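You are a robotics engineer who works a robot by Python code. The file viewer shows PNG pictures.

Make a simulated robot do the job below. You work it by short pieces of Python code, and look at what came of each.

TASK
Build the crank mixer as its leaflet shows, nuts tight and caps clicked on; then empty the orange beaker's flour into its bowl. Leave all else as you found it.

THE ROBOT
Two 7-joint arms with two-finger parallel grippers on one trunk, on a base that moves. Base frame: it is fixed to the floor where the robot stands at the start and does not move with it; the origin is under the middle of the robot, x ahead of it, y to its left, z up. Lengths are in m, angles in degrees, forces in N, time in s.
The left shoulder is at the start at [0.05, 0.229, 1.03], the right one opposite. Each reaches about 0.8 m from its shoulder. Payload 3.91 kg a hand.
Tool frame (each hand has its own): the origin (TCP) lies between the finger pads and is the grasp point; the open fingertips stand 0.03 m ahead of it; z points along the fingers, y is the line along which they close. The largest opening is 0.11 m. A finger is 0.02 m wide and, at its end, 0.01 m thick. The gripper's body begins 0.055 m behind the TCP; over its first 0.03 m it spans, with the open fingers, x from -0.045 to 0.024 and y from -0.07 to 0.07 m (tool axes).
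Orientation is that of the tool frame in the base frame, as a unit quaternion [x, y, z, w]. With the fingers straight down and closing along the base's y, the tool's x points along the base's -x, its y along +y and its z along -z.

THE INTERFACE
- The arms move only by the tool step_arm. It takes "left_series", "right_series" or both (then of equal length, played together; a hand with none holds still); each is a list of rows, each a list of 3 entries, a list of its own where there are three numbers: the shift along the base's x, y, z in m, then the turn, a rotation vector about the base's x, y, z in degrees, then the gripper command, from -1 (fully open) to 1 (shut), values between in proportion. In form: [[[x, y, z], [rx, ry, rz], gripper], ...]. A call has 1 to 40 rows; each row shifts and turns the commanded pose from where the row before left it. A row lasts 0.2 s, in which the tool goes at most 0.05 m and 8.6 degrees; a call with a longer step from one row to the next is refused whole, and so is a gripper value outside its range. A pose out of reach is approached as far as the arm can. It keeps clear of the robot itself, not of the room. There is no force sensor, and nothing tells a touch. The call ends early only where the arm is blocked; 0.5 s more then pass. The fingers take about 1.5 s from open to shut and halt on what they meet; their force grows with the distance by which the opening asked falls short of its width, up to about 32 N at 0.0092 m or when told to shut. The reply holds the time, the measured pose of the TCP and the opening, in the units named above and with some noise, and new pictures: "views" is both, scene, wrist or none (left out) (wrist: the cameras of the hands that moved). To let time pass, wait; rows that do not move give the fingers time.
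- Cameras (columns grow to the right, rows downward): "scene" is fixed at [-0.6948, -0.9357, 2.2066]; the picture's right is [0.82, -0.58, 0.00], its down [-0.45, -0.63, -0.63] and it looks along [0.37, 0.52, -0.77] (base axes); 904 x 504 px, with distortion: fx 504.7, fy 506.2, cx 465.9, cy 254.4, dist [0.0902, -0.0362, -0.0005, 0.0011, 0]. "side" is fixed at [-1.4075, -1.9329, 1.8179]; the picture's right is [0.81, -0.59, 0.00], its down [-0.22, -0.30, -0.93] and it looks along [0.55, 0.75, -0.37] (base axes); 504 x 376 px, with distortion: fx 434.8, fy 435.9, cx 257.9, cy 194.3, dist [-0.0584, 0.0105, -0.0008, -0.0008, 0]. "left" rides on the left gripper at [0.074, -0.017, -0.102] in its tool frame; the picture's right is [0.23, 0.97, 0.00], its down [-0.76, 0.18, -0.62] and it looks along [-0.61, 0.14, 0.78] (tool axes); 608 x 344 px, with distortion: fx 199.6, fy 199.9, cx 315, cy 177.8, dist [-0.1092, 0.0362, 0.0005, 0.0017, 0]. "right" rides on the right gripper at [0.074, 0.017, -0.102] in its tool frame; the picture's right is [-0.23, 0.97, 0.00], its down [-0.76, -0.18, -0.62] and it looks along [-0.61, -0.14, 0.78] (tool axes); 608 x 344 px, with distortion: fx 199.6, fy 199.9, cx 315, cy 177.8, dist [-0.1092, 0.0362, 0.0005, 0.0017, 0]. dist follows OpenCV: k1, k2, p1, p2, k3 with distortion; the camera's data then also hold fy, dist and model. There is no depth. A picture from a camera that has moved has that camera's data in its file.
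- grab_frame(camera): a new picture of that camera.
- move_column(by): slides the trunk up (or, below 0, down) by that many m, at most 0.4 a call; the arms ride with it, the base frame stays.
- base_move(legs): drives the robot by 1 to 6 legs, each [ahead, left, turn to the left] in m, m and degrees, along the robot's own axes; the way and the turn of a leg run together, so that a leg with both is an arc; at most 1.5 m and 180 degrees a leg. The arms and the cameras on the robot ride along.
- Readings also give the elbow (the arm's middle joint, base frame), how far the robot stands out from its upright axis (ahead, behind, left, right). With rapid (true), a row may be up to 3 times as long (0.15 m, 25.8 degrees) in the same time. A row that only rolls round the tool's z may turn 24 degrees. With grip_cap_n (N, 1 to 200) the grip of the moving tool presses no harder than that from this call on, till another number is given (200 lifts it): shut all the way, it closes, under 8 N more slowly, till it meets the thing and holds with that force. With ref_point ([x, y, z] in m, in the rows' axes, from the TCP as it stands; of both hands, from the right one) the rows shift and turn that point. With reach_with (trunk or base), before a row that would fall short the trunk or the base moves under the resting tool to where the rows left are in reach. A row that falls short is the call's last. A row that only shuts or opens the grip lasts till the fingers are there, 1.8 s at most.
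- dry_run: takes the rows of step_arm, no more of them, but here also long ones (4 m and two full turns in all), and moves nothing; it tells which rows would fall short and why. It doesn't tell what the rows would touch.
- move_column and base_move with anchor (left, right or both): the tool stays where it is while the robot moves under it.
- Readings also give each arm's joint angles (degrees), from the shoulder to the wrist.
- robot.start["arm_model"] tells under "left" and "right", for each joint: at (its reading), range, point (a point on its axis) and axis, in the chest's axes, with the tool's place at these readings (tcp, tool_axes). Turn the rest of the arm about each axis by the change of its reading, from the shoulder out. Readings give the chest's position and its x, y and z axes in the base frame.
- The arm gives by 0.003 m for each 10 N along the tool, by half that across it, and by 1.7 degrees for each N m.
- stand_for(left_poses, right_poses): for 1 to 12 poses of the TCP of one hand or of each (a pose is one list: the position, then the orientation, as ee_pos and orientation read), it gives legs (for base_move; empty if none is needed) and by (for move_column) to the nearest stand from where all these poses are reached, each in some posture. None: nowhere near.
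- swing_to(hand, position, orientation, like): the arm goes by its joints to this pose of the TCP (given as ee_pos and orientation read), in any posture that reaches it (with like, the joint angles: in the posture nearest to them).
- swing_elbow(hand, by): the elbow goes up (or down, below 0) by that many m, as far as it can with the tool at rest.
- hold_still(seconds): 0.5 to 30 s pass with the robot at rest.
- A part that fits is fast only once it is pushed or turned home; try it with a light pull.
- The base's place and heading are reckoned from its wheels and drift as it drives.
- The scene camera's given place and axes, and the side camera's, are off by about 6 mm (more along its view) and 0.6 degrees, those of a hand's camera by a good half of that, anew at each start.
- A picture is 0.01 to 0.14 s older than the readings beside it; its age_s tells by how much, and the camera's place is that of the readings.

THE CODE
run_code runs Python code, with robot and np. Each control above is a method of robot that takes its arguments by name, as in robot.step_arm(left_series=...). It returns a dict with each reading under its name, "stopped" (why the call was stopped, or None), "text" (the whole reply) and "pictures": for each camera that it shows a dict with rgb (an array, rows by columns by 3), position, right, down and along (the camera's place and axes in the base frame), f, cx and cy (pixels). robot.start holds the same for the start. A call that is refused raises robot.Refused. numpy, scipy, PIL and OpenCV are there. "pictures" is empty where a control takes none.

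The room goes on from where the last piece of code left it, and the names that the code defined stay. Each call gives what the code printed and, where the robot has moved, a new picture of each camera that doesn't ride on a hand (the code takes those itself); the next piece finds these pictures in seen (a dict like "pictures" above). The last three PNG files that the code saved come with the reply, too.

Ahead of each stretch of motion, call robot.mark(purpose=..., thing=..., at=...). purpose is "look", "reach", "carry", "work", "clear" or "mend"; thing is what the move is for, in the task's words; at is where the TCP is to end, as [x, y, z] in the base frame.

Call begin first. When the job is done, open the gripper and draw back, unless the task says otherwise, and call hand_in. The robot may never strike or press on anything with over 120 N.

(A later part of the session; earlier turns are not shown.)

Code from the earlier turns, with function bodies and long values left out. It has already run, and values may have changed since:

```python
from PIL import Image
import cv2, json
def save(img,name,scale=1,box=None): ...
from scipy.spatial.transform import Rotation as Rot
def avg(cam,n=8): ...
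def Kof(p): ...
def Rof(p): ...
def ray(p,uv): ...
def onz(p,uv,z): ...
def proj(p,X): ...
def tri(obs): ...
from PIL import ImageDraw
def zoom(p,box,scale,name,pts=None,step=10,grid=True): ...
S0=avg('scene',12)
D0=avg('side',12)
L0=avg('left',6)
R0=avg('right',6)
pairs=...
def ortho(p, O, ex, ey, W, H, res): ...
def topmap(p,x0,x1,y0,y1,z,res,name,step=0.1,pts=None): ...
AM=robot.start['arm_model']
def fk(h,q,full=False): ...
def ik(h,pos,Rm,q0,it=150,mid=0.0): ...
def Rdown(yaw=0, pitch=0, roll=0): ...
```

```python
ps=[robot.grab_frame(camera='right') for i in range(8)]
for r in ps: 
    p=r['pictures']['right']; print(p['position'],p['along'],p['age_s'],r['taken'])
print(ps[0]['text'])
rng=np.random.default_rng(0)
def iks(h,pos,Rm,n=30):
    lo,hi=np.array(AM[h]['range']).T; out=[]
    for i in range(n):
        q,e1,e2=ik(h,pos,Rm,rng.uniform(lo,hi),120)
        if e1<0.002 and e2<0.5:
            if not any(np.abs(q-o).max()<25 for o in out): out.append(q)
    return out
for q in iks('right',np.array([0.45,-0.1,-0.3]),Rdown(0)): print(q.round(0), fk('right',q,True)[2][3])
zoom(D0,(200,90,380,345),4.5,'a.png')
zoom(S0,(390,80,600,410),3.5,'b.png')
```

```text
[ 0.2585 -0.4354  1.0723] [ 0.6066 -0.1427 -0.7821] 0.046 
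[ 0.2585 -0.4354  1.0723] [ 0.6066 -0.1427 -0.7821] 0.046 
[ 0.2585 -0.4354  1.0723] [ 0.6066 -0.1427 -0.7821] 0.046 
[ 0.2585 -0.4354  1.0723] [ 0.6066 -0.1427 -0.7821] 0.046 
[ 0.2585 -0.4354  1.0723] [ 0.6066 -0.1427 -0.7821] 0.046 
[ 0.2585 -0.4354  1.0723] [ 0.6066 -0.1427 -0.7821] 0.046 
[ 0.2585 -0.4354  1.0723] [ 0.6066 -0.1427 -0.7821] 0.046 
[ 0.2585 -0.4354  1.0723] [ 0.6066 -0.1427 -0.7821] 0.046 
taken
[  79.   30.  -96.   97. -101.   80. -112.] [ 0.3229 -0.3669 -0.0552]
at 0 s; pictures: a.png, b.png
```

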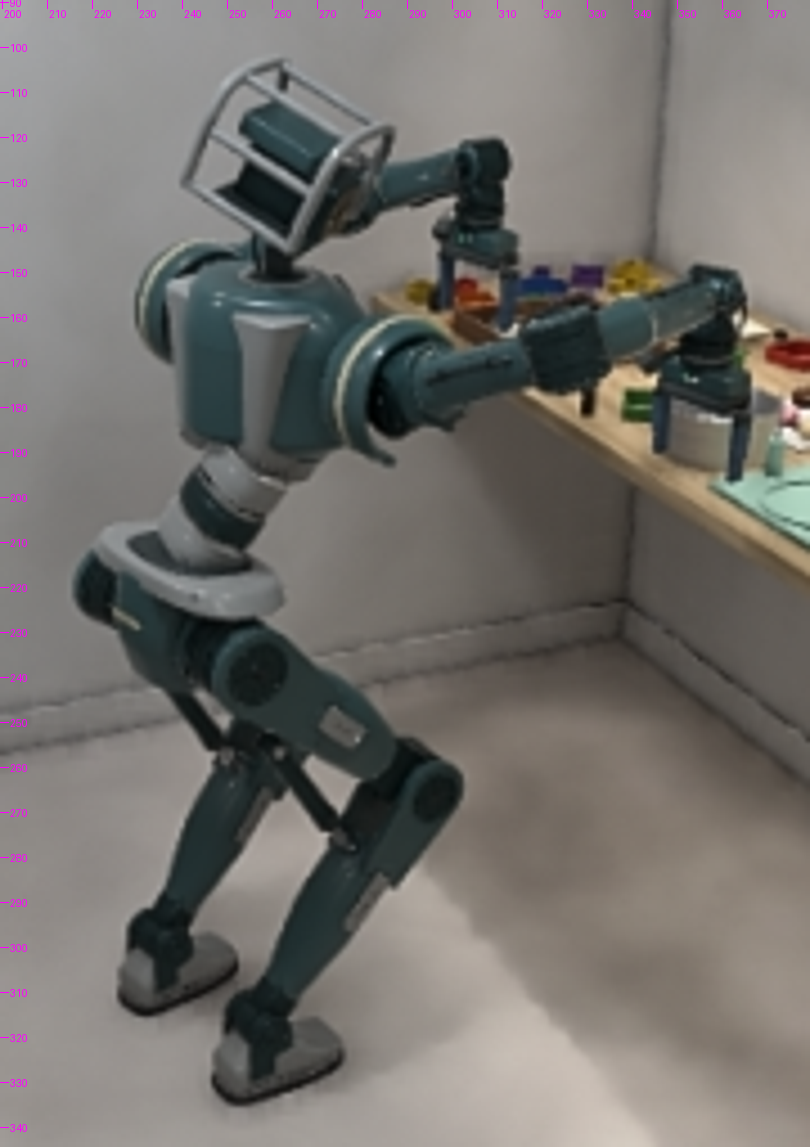

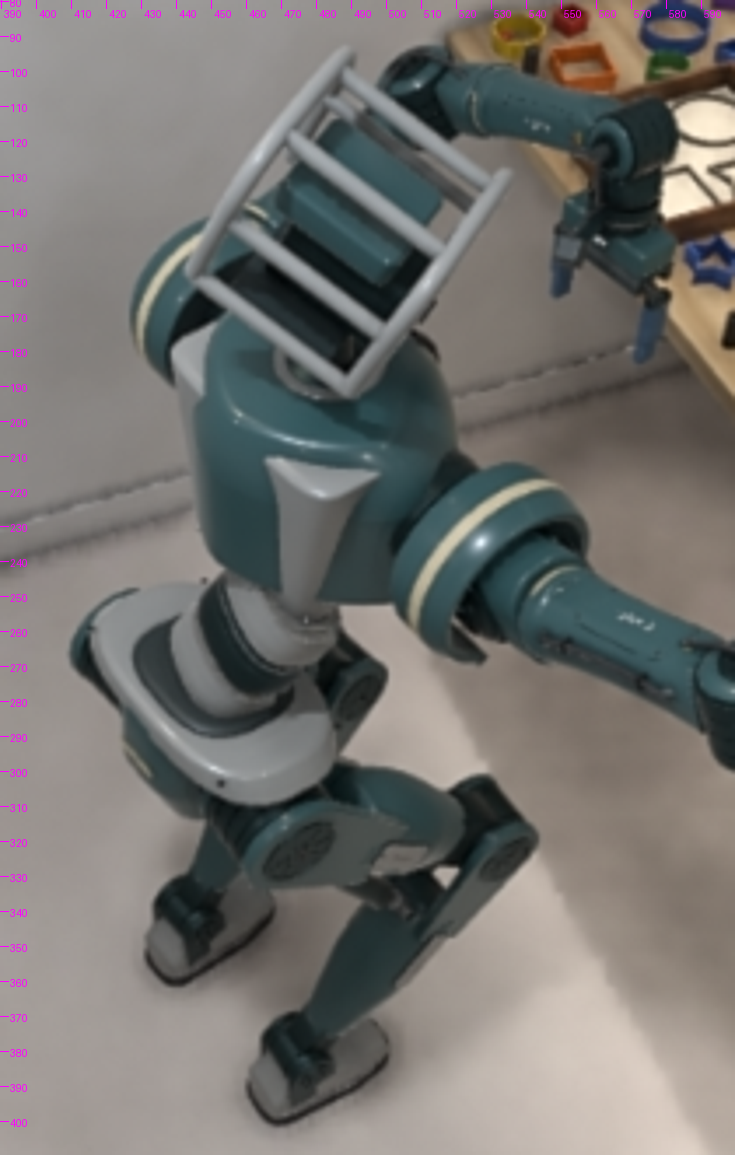

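```python
ST=dict(robot.start)
LOG=[]
def upd(r):
    global ST
    for k,v in r.items():
        if k not in('pictures',): ST[k]=v
    if r.get('stopped'): print('STOPPED:',r['stopped'])
    return r
def meas(h): return np.array(ST[h+'_ee_pos'],float),Rot.from_quat(ST[h+'_orientation']).as_matrix()
def leg_to(x,y,hd):
    x0,y0,h0=ST['robot x, y, heading']; t=np.radians(hd-h0)
    d=Rot.from_euler('z',-(np.radians(h0)+t/2)).apply([x-x0,y-y0,0])
    s=1 if abs(t)<1e-6 else np.sin(t/2)/(t/2)
    return [float(d[0]/s),float(d[1]/s),float(hd-h0)]
robot.mark(purpose='reach',thing='stand in front of the crank mixer base',at=[0.66,-0.45,1.24])
r=upd(robot.move_column(by=0.2)); print(r['text'])
r=upd(robot.base_move(legs=[leg_to(0.26,-0.354,-14)])); print(r['text'])
L1=robot.grab_frame(camera='left')['pictures']['left'];R1=robot.grab_frame(camera='right')['pictures']['right']
save(L1['rgb'],'l.png',2);save(R1['rgb'],'r.png',2)
```

```text
t: 2.9
left_ee_pos: [0.3504, -0.0248, 1.2446]
left_orientation: [-0.001, 1.0, 0.0, 0.001]
left_grip_width: 0.1098
left_joint angles: [106.8, 8.4, -70.2, 94.5, -70.6, 109.9, -87.6]
left_elbow: [0.3458, 0.2574, 1.3276]
right_ee_pos: [0.3326, -0.4521, 1.1699]
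right_orientation: [0.0, 1.0, 0.0, 0.0]
right_grip_width: 0.1104
right_joint angles: [14.2, 115.3, -8.2, 109.8, 115.5, -88.3, 14.5]
right_elbow: [0.0368, -0.5119, 1.361]
trunk travel left (down, up): [-0.45, 0.053]
robot x, y, heading: [-0.0004, 0.0018, 0.0]
stands out: [0.411, 0.295, 0.314, 0.577]
chest position: [0.0008, 0.0002, 1.2305]
chest axes: [[1.0, 0.0, -0.0001], [0.0, 1.0, 0.0], [0.0001, 0.0, 1.0]]
t: 6.5
left_ee_pos: [0.5914, -0.4804, 1.2453]
left_orientation: [0.129, 0.992, -0.001, 0.001]
left_grip_width: 0.1098
left_joint angles: [106.9, 8.4, -70.2, 94.4, -70.6, 110.0, -87.6]
left_elbow: [0.6565, -0.2049, 1.3273]
right_ee_pos: [0.4638, -0.8871, 1.1716]
right_orientation: [0.129, 0.992, 0.001, -0.001]
right_grip_width: 0.1104
right_joint angles: [14.2, 115.4, -8.1, 109.8, 115.6, -88.4, 14.4]
right_elbow: [0.1626, -0.8671, 1.3591]
trunk travel left (down, up): [-0.45, 0.053]
robot x, y, heading: [0.2595, -0.3657, -14.8]
stands out: [0.41, 0.295, 0.314, 0.577]
chest position: [0.2574, -0.3651, 1.2303]
chest axes: [[0.9668, -0.2554, 0.0005], [0.2554, 0.9668, -0.0003], [-0.0004, 0.0004, 1.0]]
at 7 s; pictures: scene, side, l.png, r.png
```

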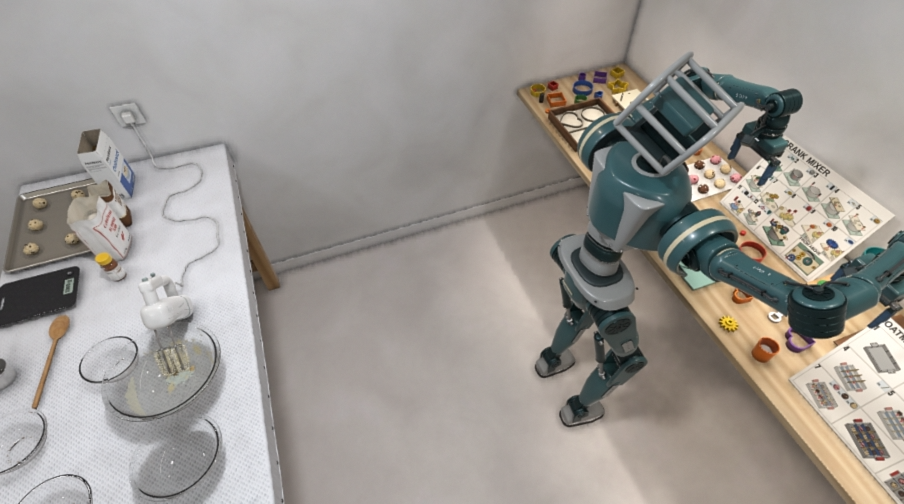

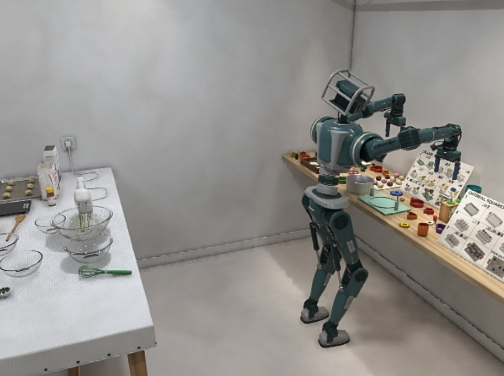

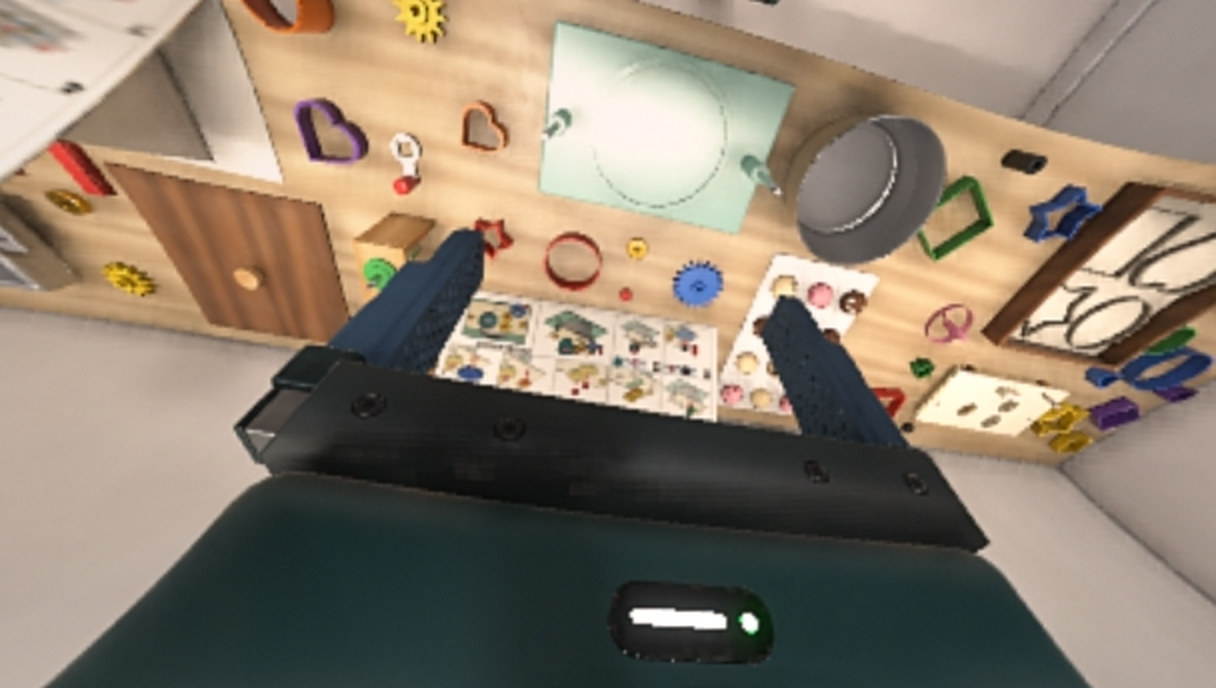

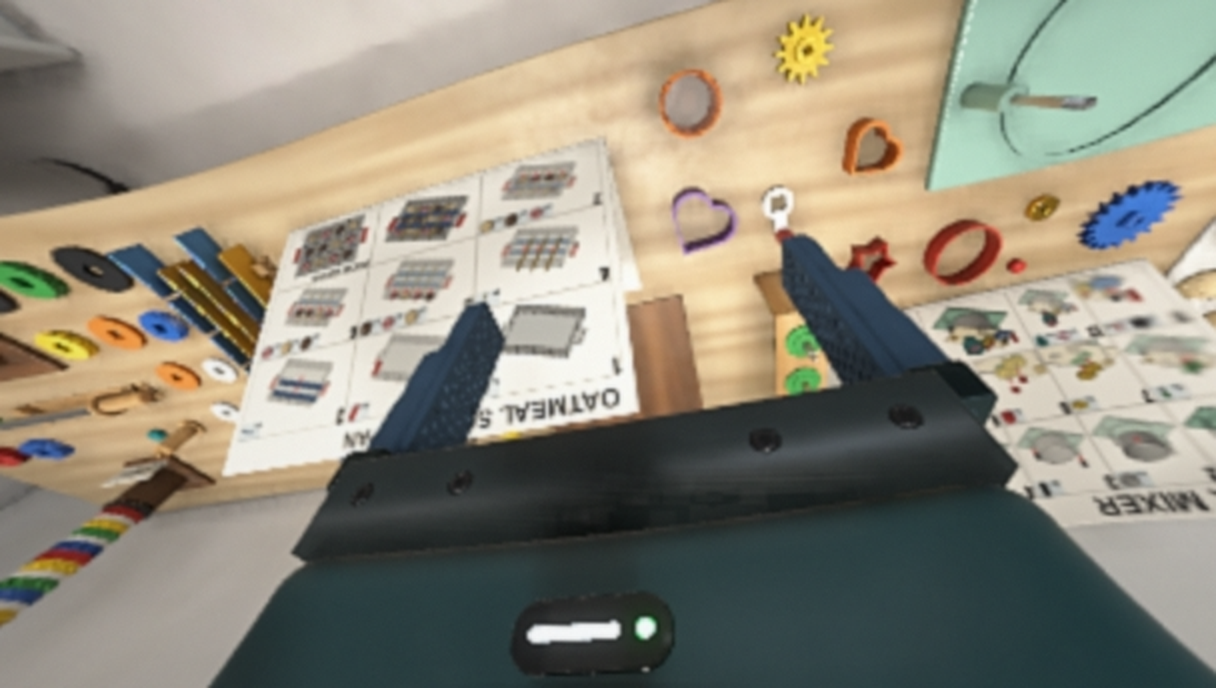

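```python
from scipy.spatial.transform import Slerp
CAMP={'left':np.array([0.074,-0.017,-0.102]),'right':np.array([0.074,0.017,-0.102])}
def camR_nom(h):
    p=L0 if h=='left' else R0
    Rt=Rot.from_quat(robot.start[h+'_orientation']).as_matrix()
    return Rt.T@Rof(p), Rt.T@(np.array(p['position'])-np.array(robot.start[h+'_ee_pos']))
for h in('left','right'): print(camR_nom(h))
CAMR={h:camR_nom(h)[0] for h in('left','right')}
CMD={}; GR={'left':-1.,'right':-1.}
def sync(*hs):
    for h in hs or ('left','right'): CMD[h]=meas(h)
sync()
def gw(w): return float(np.clip(1-2*w/0.11,-1,1))
def W(p=None,R=None,w=None,v=0.04,om=7.5,g=None,t=0): return dict(p=p,R=R,g=(gw(w) if w is not None else g),v=v,om=om,t=t)
def plan(h,wps,smooth=2.0,start=None):
    p,R=start or CMD[h]; g=GR[h]; sub=20
    Ps=[p];Qs=[Rot.from_matrix(R).as_quat()];Gs=[g]
    for w in wps:
        p1=p if w['p'] is None else np.array(w['p'],float); R1_=R if w['R'] is None else w['R']; g1=g if w['g'] is None else w['g']
        rv=Rot.from_matrix(R1_@R.T).as_rotvec()
        T=max(np.linalg.norm(p1-p)/w['v'],np.degrees(np.linalg.norm(rv))/w['om'],w['t'],0.05)
        n=int(np.ceil(T*sub))
        for k in range(1,n+1):
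            s=k/n; Ps.append(p+(p1-p)*s); q=(Rot.from_rotvec(rv*s)*Rot.from_matrix(R)).as_quat()
            if q@Qs[-1]<0:q=-q
            Qs.append(q);Gs.append(g+(g1-g)*s)
        p,R,g=p1,R1_,g1
    A=np.c_[np.array(Ps),np.array(Qs),np.array(Gs)]
    m=max(1,int(smooth*sub))
    A=np.vstack([np.repeat(A[:1],m-1,0),A,np.repeat(A[-1:],m-1,0)])
    A=np.array([np.convolve(A[:,j],np.ones(m)/m,'valid') for j in range(8)]).T
    nr=max(1,int(np.ceil((len(A)-1)/sub)))
    idx=np.linspace(0,len(A)-1,nr+1)
    return np.array([np.interp(idx,np.arange(len(A)),A[:,j]) for j in range(8)]).T
def torows(B):
    rows=[]
    for a,b in zip(B[:-1],B[1:]):
        rv=(Rot.from_quat(b[3:7])*Rot.from_quat(a[3:7]).inv()).as_rotvec(degrees=True)
        rows.append([[float(x) for x in b[:3]-a[:3]],[float(x) for x in rv],float(np.clip(b[7],-1,1))])
    return rows
def status(h):
    p,R=meas(h); c,Rc=CMD[h]
    print(h,'at',p,'meas-cmd mm',((p-c)*1000).round(1),'rot',Rot.from_matrix(R@Rc.T).as_rotvec(degrees=True).round(1),'w',ST[h+'_grip_width'],'q',np.round(ST[h+'_joint angles']),'t',ST['t'])
def go(left=None,right=None,smooth=2.0,dry=False,check=True,quiet=False,**kw):
    Bs={h:plan(h,w,smooth) for h,w in(('left',left),('right',right)) if w is not None}
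    n=max(len(B) for B in Bs.values())
    Bs={h:np.vstack([B,np.repeat(B[-1:],n-len(B),0)]) for h,B in Bs.items()}
    rows={h:torows(B) for h,B in Bs.items()}
    if dry or check:
        rr={h:(rw if len(rw)<=40 else torows(Bs[h][np.unique(np.linspace(0,n-1,41).round().astype(int))])) for h,rw in rows.items()}
        d=robot.dry_run(**{h+'_series':rw for h,rw in rr.items()})
        if dry: print(n-1,'rows;',d['text']); return d
        if not dry_ok(d): print('NOT RUN:',d['text']); raise RuntimeError('dry run')
    for i in range(0,n-1,40):
        r=upd(robot.step_arm(**{h+'_series':rw[i:i+40] for h,rw in rows.items()},**kw))
        j=min(i+40,n-1)
        for h,B in Bs.items(): CMD[h]=(B[j,:3].copy(),Rot.from_quat(B[j,3:7]).as_matrix()); GR[h]=float(B[j,7])
        if r.get('stopped'): print(r['text']); break
    if not quiet:
        for h in Bs: status(h)
    return r
def snap(h):
    p=dict(robot.grab_frame(camera=h)['pictures'][h])
    if h in CMD: p['tcp']=meas(h); p['cmd']=CMD[h]; p['hand']=h; p['base']=list(ST['robot x, y, heading']); p['w']=ST[h+'_grip_width']
    LOG.append(p); p['id']=len(LOG)-1
    return p
L1=snap('left');R1=snap('right')
nv=np.array([np.cos(np.radians(-14)),np.sin(np.radians(-14)),0]); lv=np.array([-nv[1],nv[0],0]); zv=np.array([0,0,1.])
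print('leaf BL',onz(L1,(358,163),0.81),onz(R1,(574,129),0.81))
def campose(h,c,az,el):
    a=np.array([np.cos(np.radians(el))*np.cos(np.radians(az)),np.cos(np.radians(el))*np.sin(np.radians(az)),np.sin(np.radians(el))])
    rt=np.array([-np.sin(np.radians(az)),np.cos(np.radians(az)),0]); Rc=np.array([rt,np.cross(a,rt),a]).T
    Rt=Rc@CAMR[h].T
    return np.array(c)-Rt@CAMP[h],Rt
LB=np.array([0.90,-0.346,0.81]); lup=nv*np.sin(np.radians(28))+zv*np.cos(np.radians(28)); lnr=-nv*np.cos(np.radians(28))+zv*np.sin(np.radians(28))
c=LB-lv*0.21+lup*0.185+lnr*0.195
p,R=campose('left',c,-14,-4)
for s in(1,-1): print('tip clearance',(p+R@np.array([0,s*0.06,0.03])-LB)@lnr)
print(p)
d=go(left=[W(p,R)],dry=True); print(d)
```

```text
(array([[ 0.2249, -0.7619, -0.6074],
       [ 0.9744,  0.1756,  0.1405],
       [-0.0004, -0.6235,  0.7818]]), array([ 0.0723, -0.0193, -0.1019]))
(array([[-0.2282, -0.7616, -0.6066],
       [ 0.9736, -0.178 , -0.1428],
       [ 0.0008, -0.6232,  0.7821]]), array([ 0.0748,  0.0182, -0.0997]))
leaf BL [ 0.8888 -0.3493  0.81  ] [ 0.898  -0.3438  0.81  ]
tip clearance 0.04472480415794093
tip clearance 0.051561819586486264
[ 0.8891 -0.5598  1.0518]
12 rows; every row is in reach
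{'stopped': None, 'text': 'every row is in reach', 'every row is in reach': '', 'pictures': {}}
at 7 s; pictures: scene, side
```

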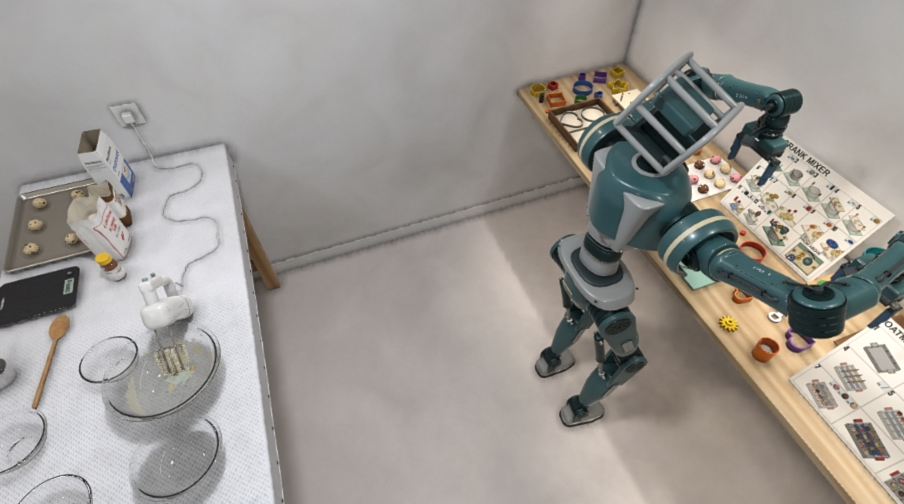

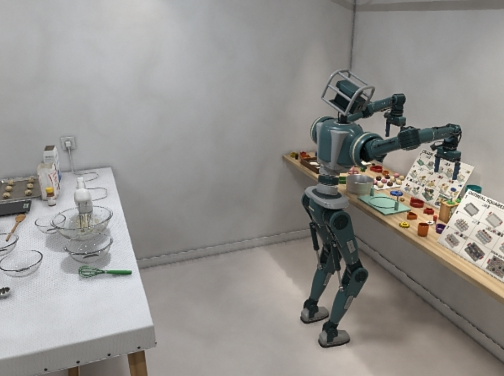

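```python
def dry_ok(d): return 'every row is in reach' in d['text']
def campose_meas(pic):
    h=pic['hand']; Rt=Rof(pic)@CAMR[h].T
    return np.array(pic['position'])-Rt@CAMP[h],Rt
robot.mark(purpose='look',thing='crank mixer leaflet',at=p.tolist())
go(left=[W(p,R)])
A1=snap('left'); print(campose_meas(A1)[0],CMD['left'][0])
save(A1['rgb'][::-1,::-1].copy(),'l.png',2.5,(0,130,608,344))
```

```text
left at [ 0.8887 -0.5586  1.0502] meas-cmd mm [-0.4  1.2 -1.6] rot [ 0.1 -0.1  0. ] w 0.1098 q [  95.    1. -109.   64. -126.   59. -112.] t 9.4
[ 0.89   -0.56    1.0517] [ 0.8891 -0.5598  1.0518]
at 9 s; pictures: scene, side, l.png
```

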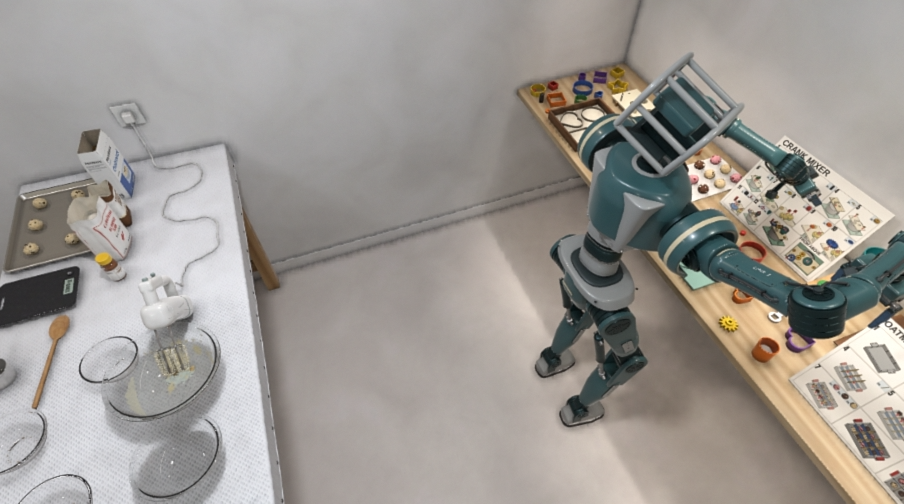

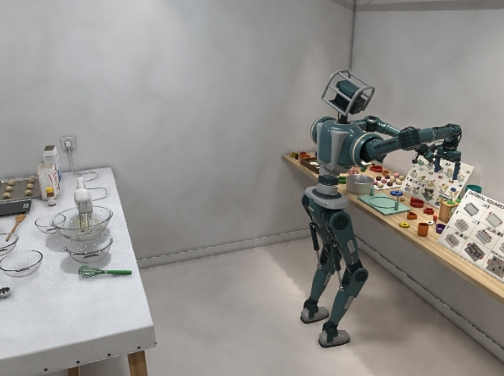

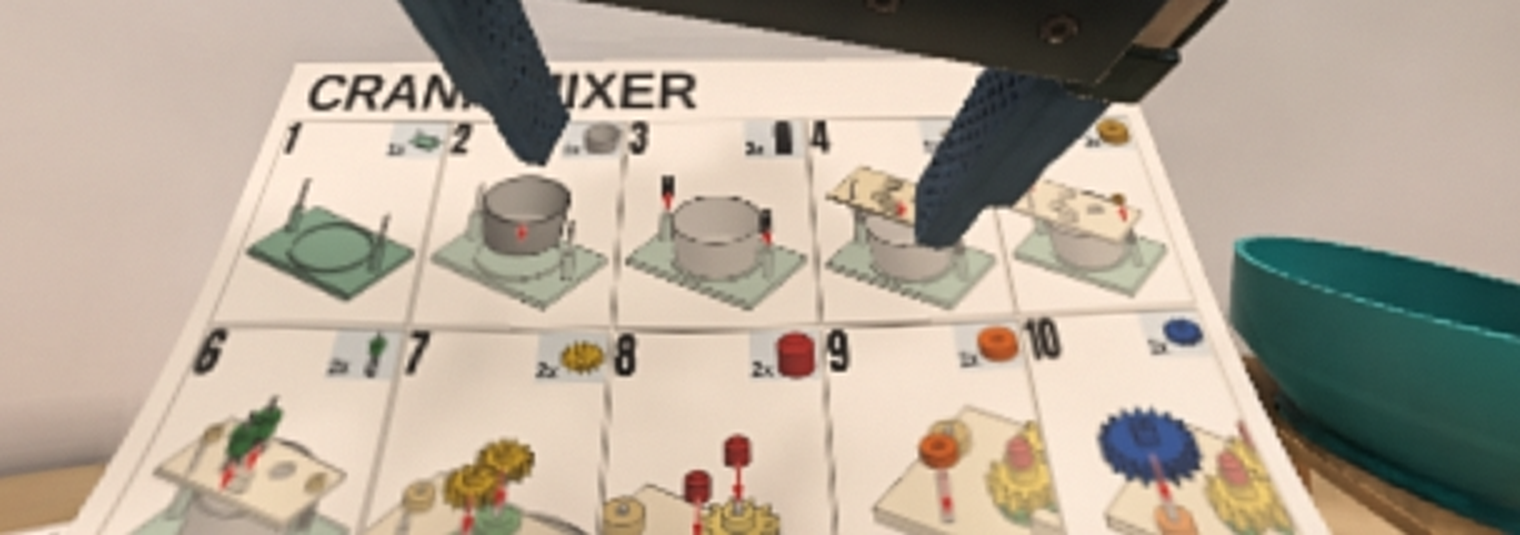

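```python
c=LB-lv*0.19+lup*0.085+lnr*0.19
p,R=campose('left',c,-14,-6)
print(c,p)
robot.mark(purpose='look',thing='crank mixer leaflet, lower rows',at=p.tolist())
go(left=[W(p,R,v=0.03)])
A2=snap('left'); print(campose_meas(A2)[0],CMD['left'][0])
save(A2['rgb'][::-1,::-1].copy(),'l.png',2.5,(0,130,608,344))
Image.fromarray(ortho(A2,LB+lup*0.18+lv*0.01,-lv,-lup,0.44,0.19,0.00028)).save('a.png')
Image.fromarray(ortho(A1,LB+lup*0.30+lv*0.01,-lv,-lup,0.44,0.19,0.00028)).save('b.png')
```

```text
[ 0.73   -0.4994  0.9743] [ 0.8522 -0.53    0.9568]
left at [ 0.8526 -0.5283  0.9579] meas-cmd mm [0.4 1.7 1.1] rot [ 0.1 -0.1  0.1] w 0.1098 q [  88.    5. -114.   74. -136.   59.  -99.] t 11.1
[ 0.8546 -0.5284  0.9584] [ 0.8522 -0.53    0.9568]
at 11 s; pictures: scene, side, l.png, a.png, b.png
```

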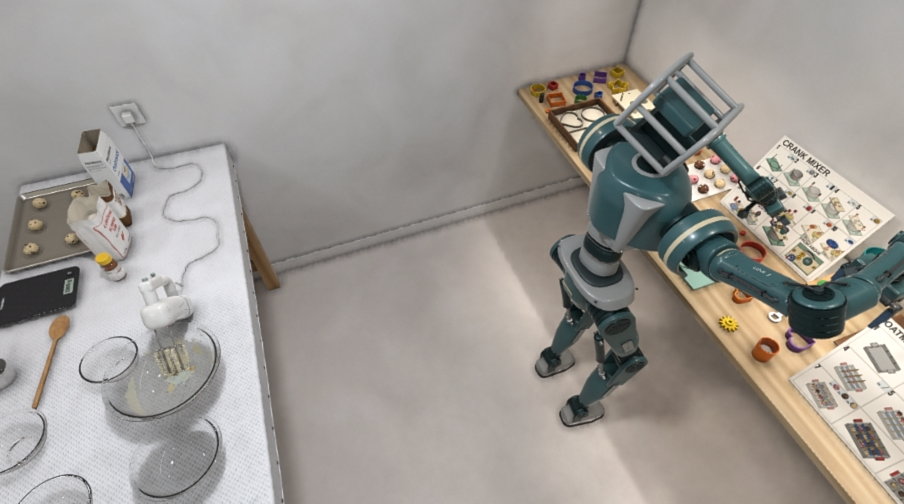

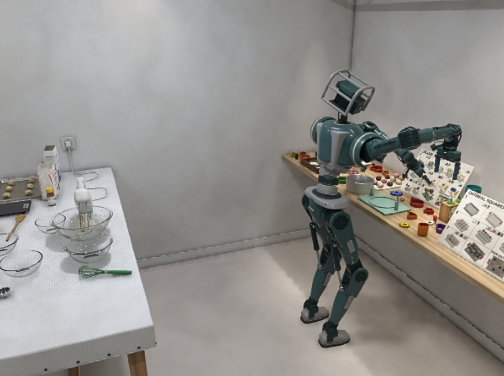

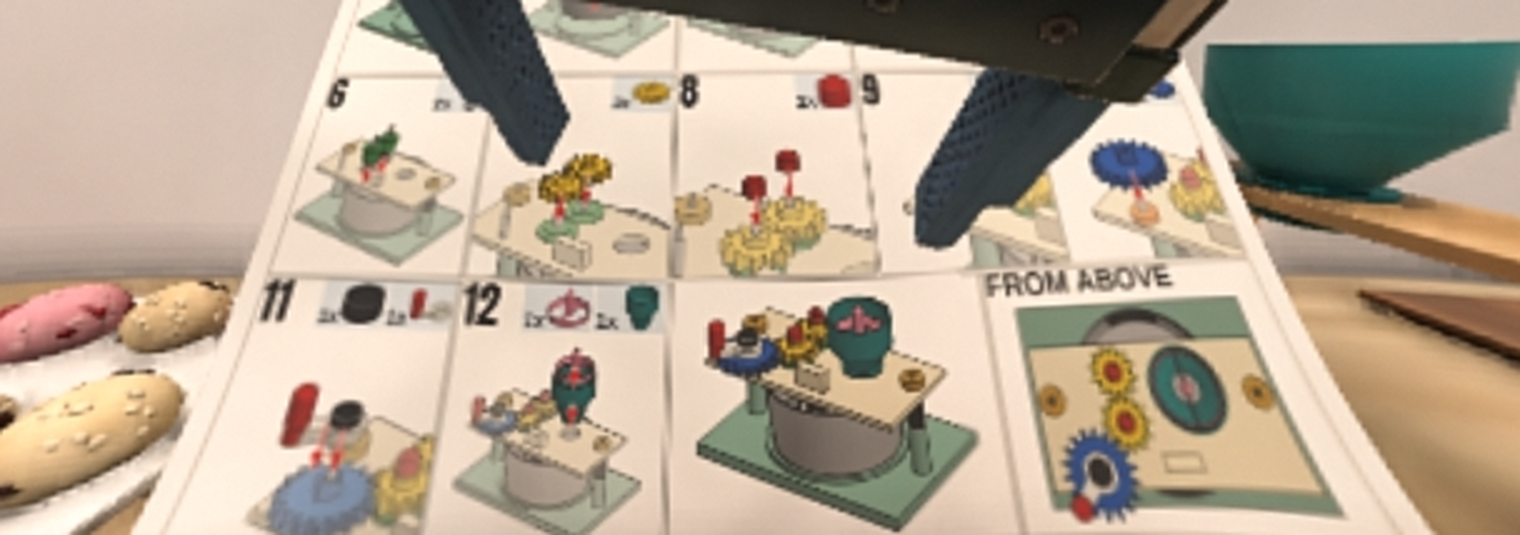

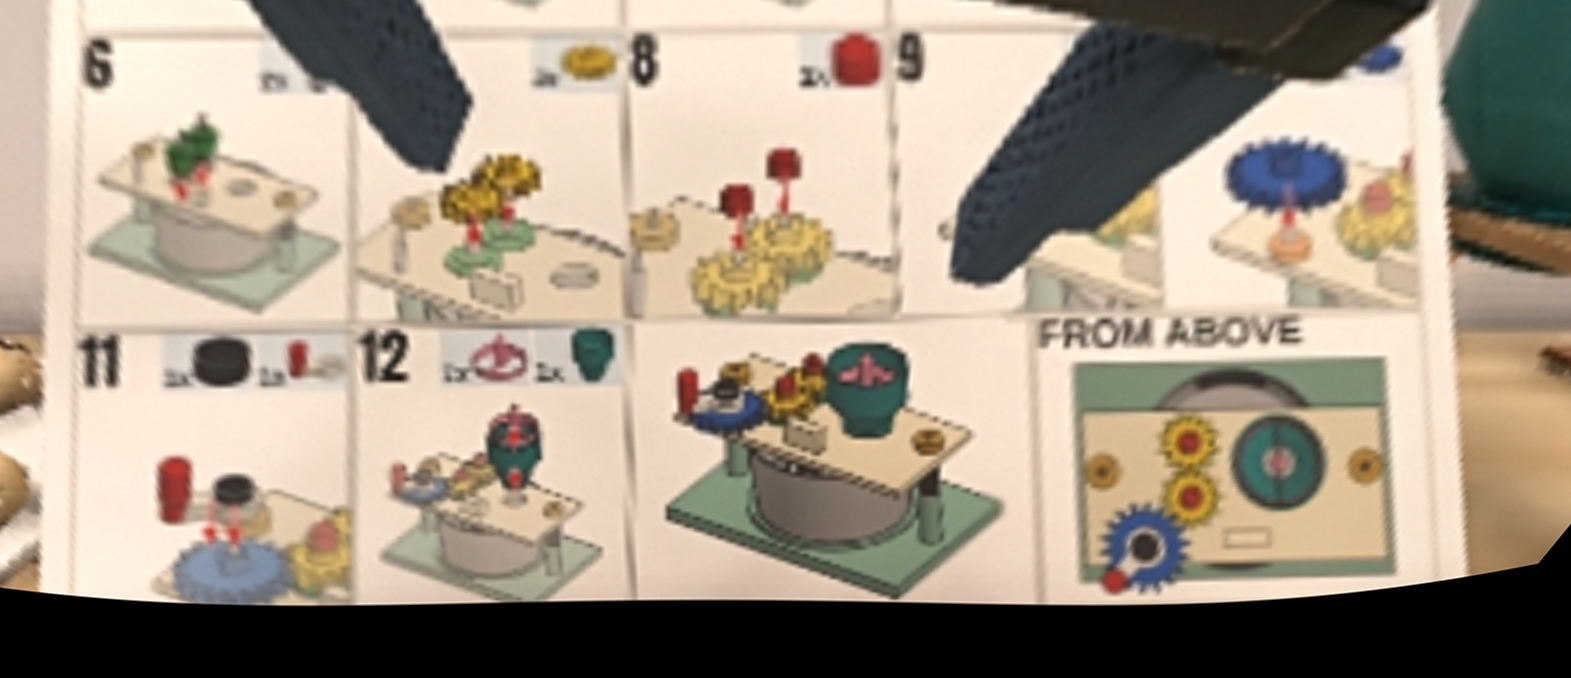

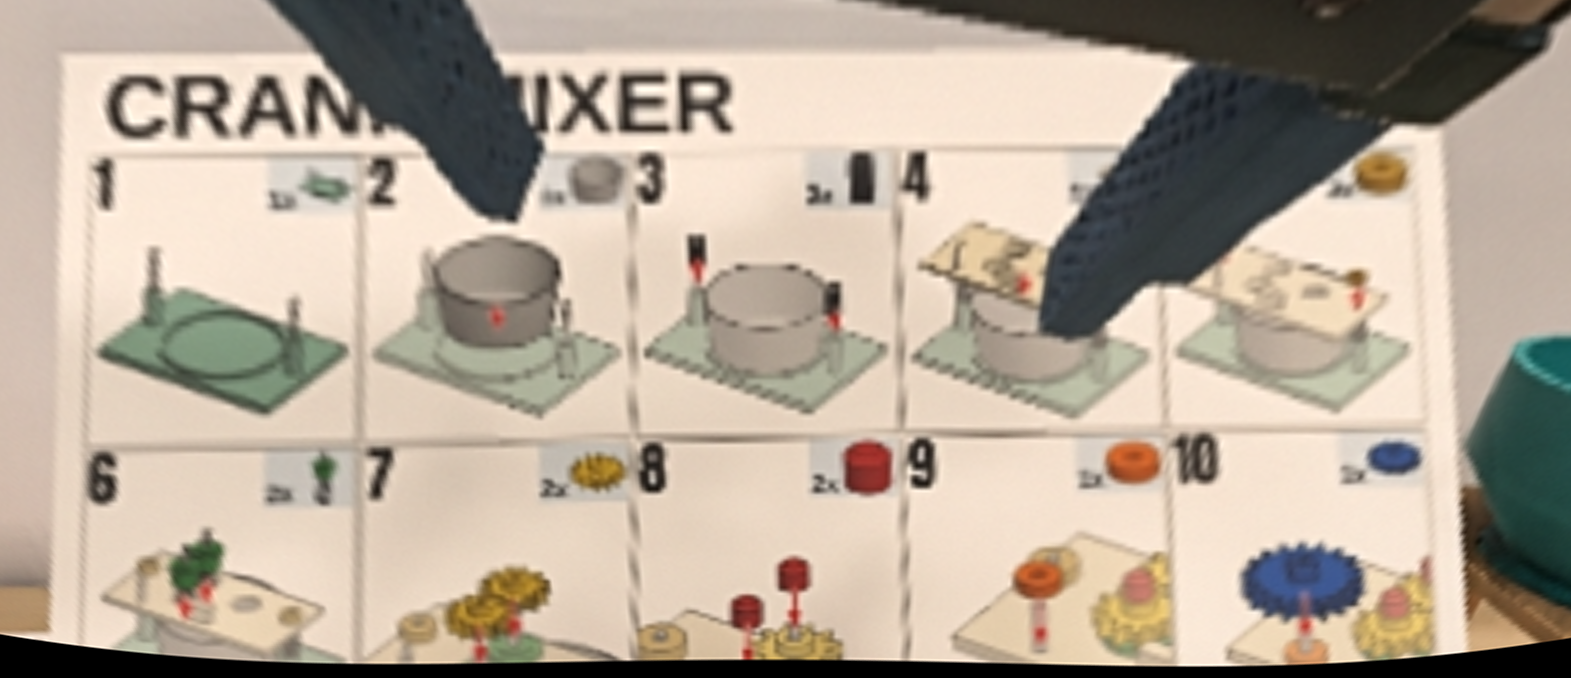

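```python
zoom(L1,(0,30,200,180),7,'a.png')
zoom(L1,(430,50,608,240),6.5,'b.png')
zoom(R1,(0,90,200,300),6,'c.png')
print(onz(L1,(35,101),0.815),onz(L1,(64,139),0.815))
```

```text
[ 0.6504 -1.2511  0.815 ] [ 0.7604 -1.2865  0.815 ]
at 11 s; pictures: a.png, b.png, c.png
```

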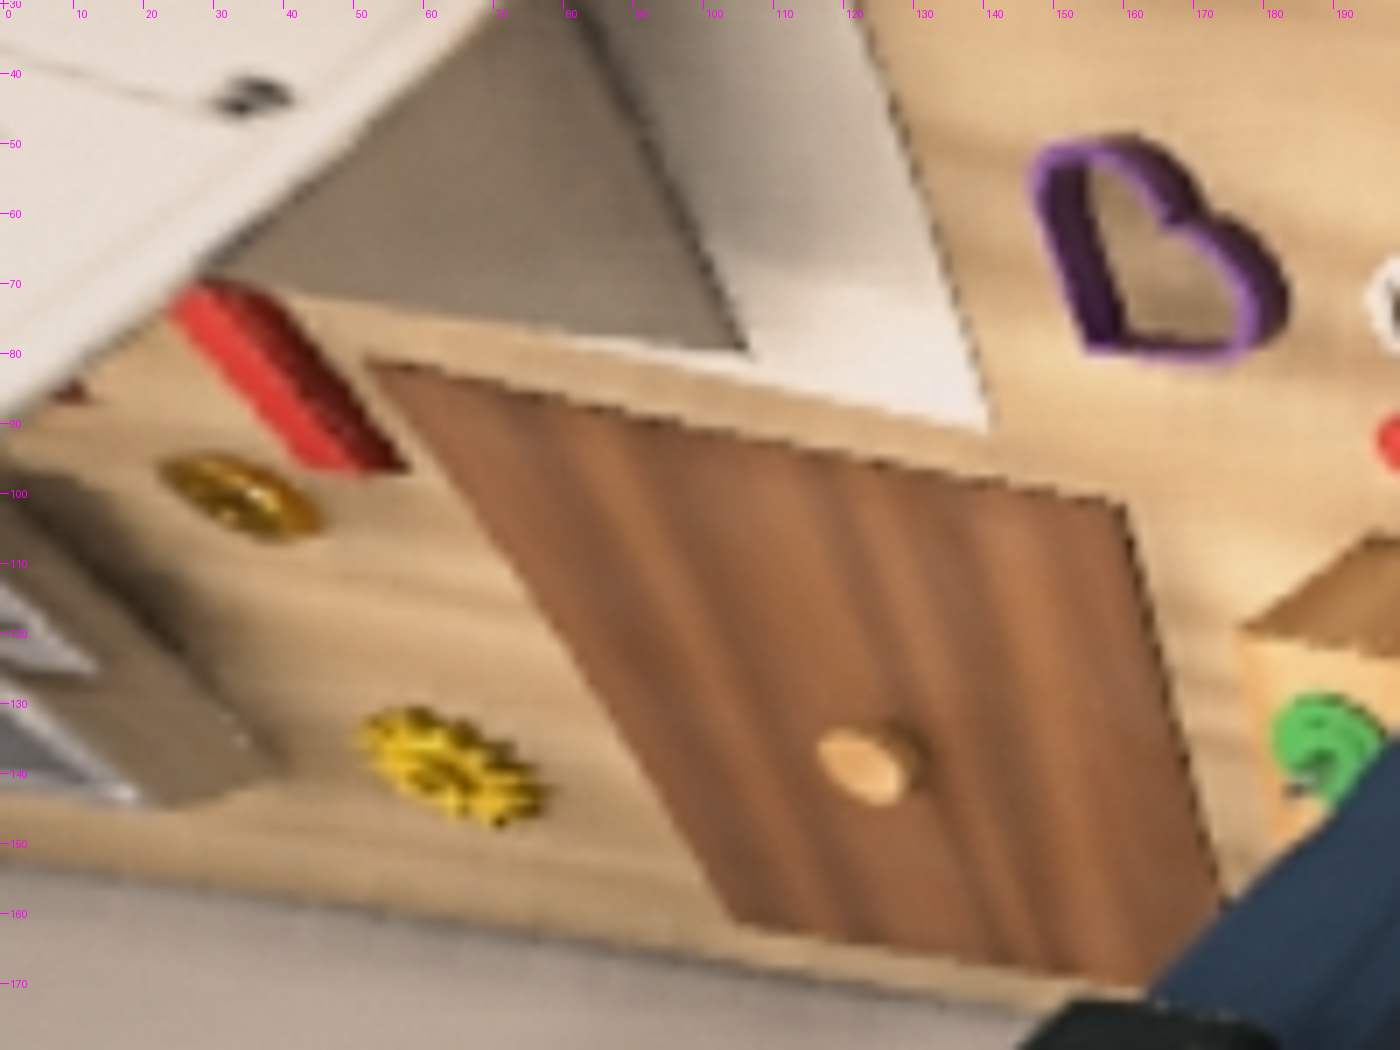

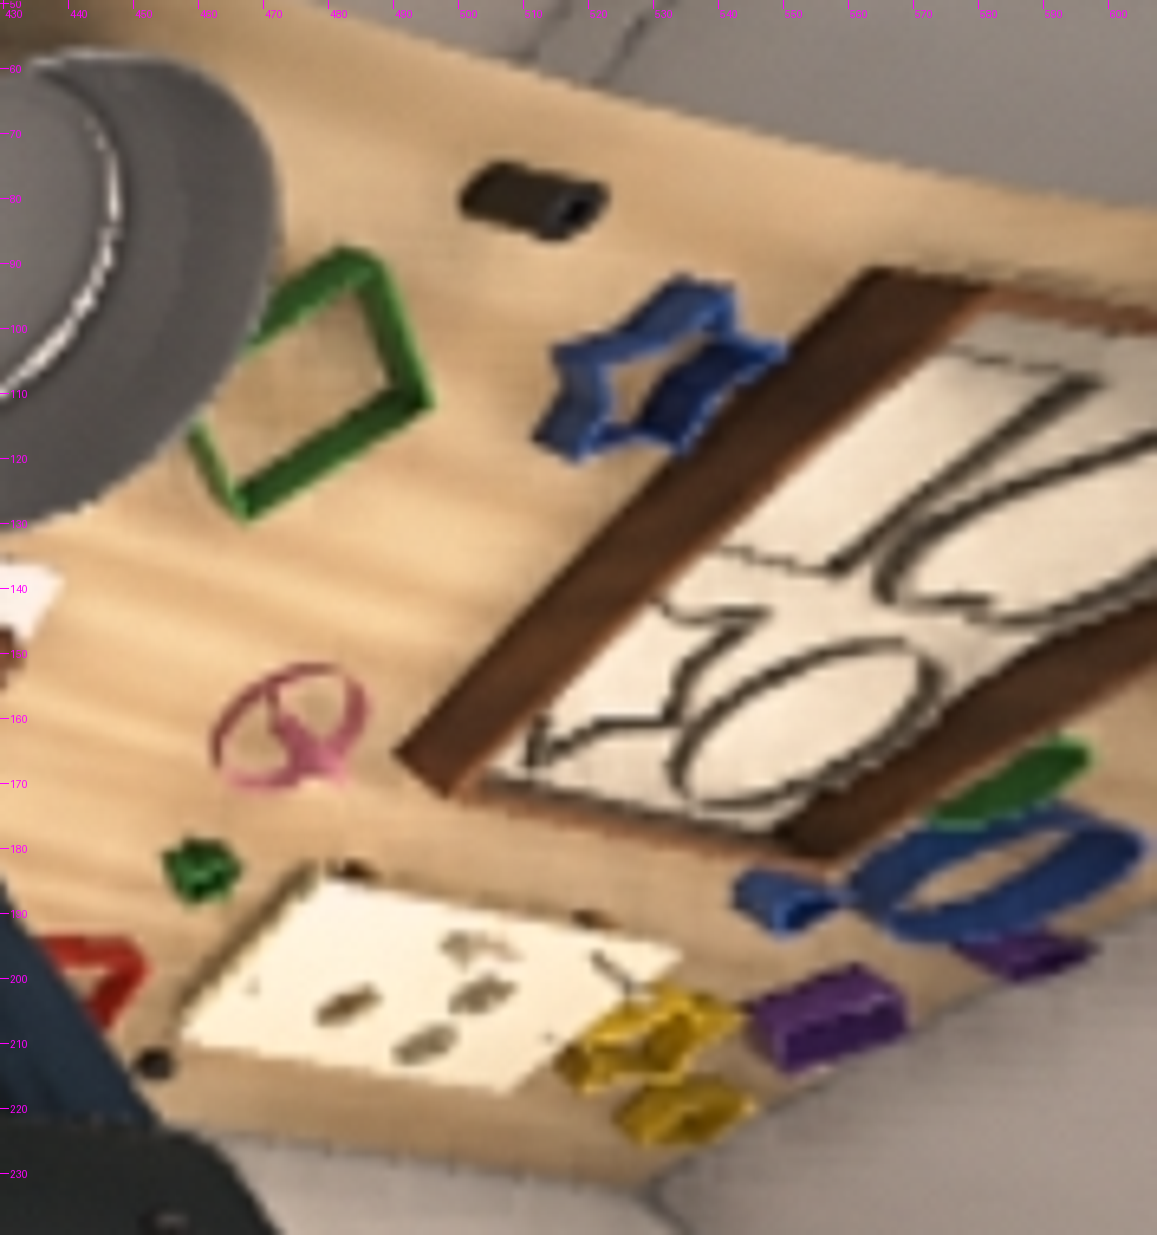

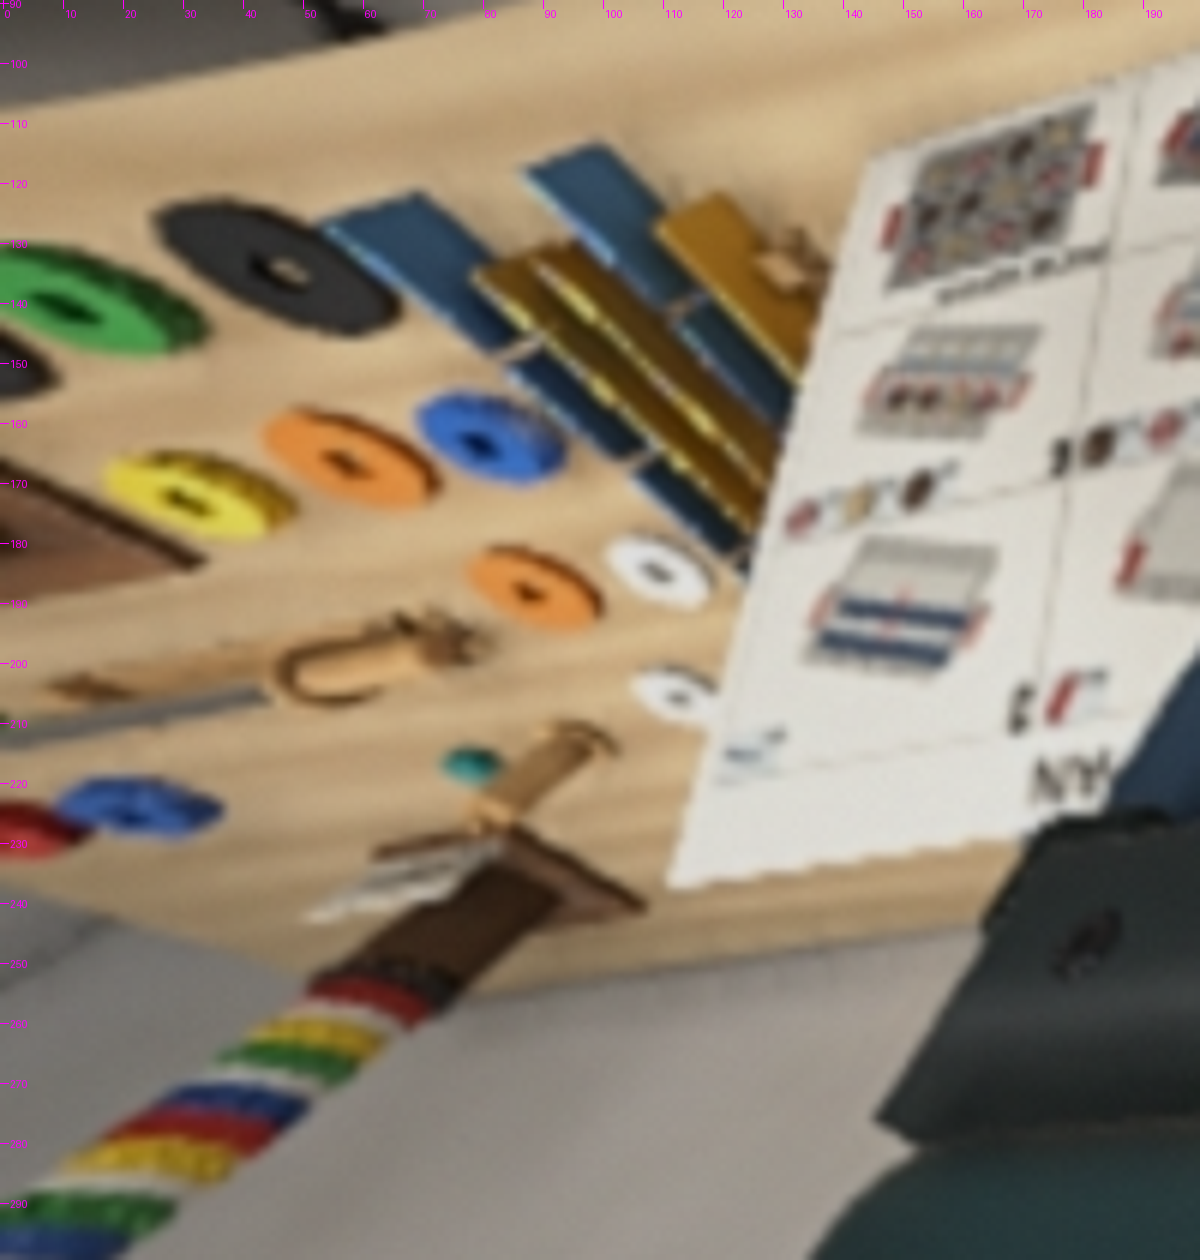

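```python
S1=avg('scene',1); D1=avg('side',1)
zoom(S1,(510,55,650,165),10,'a.png')
zoom(D1,(275,140,335,190),14,'b.png')
zoom(L1,(130,0,480,220),4,'c.png',step=20)
```

```text
at 11 s; pictures: a.png, b.png, c.png
```

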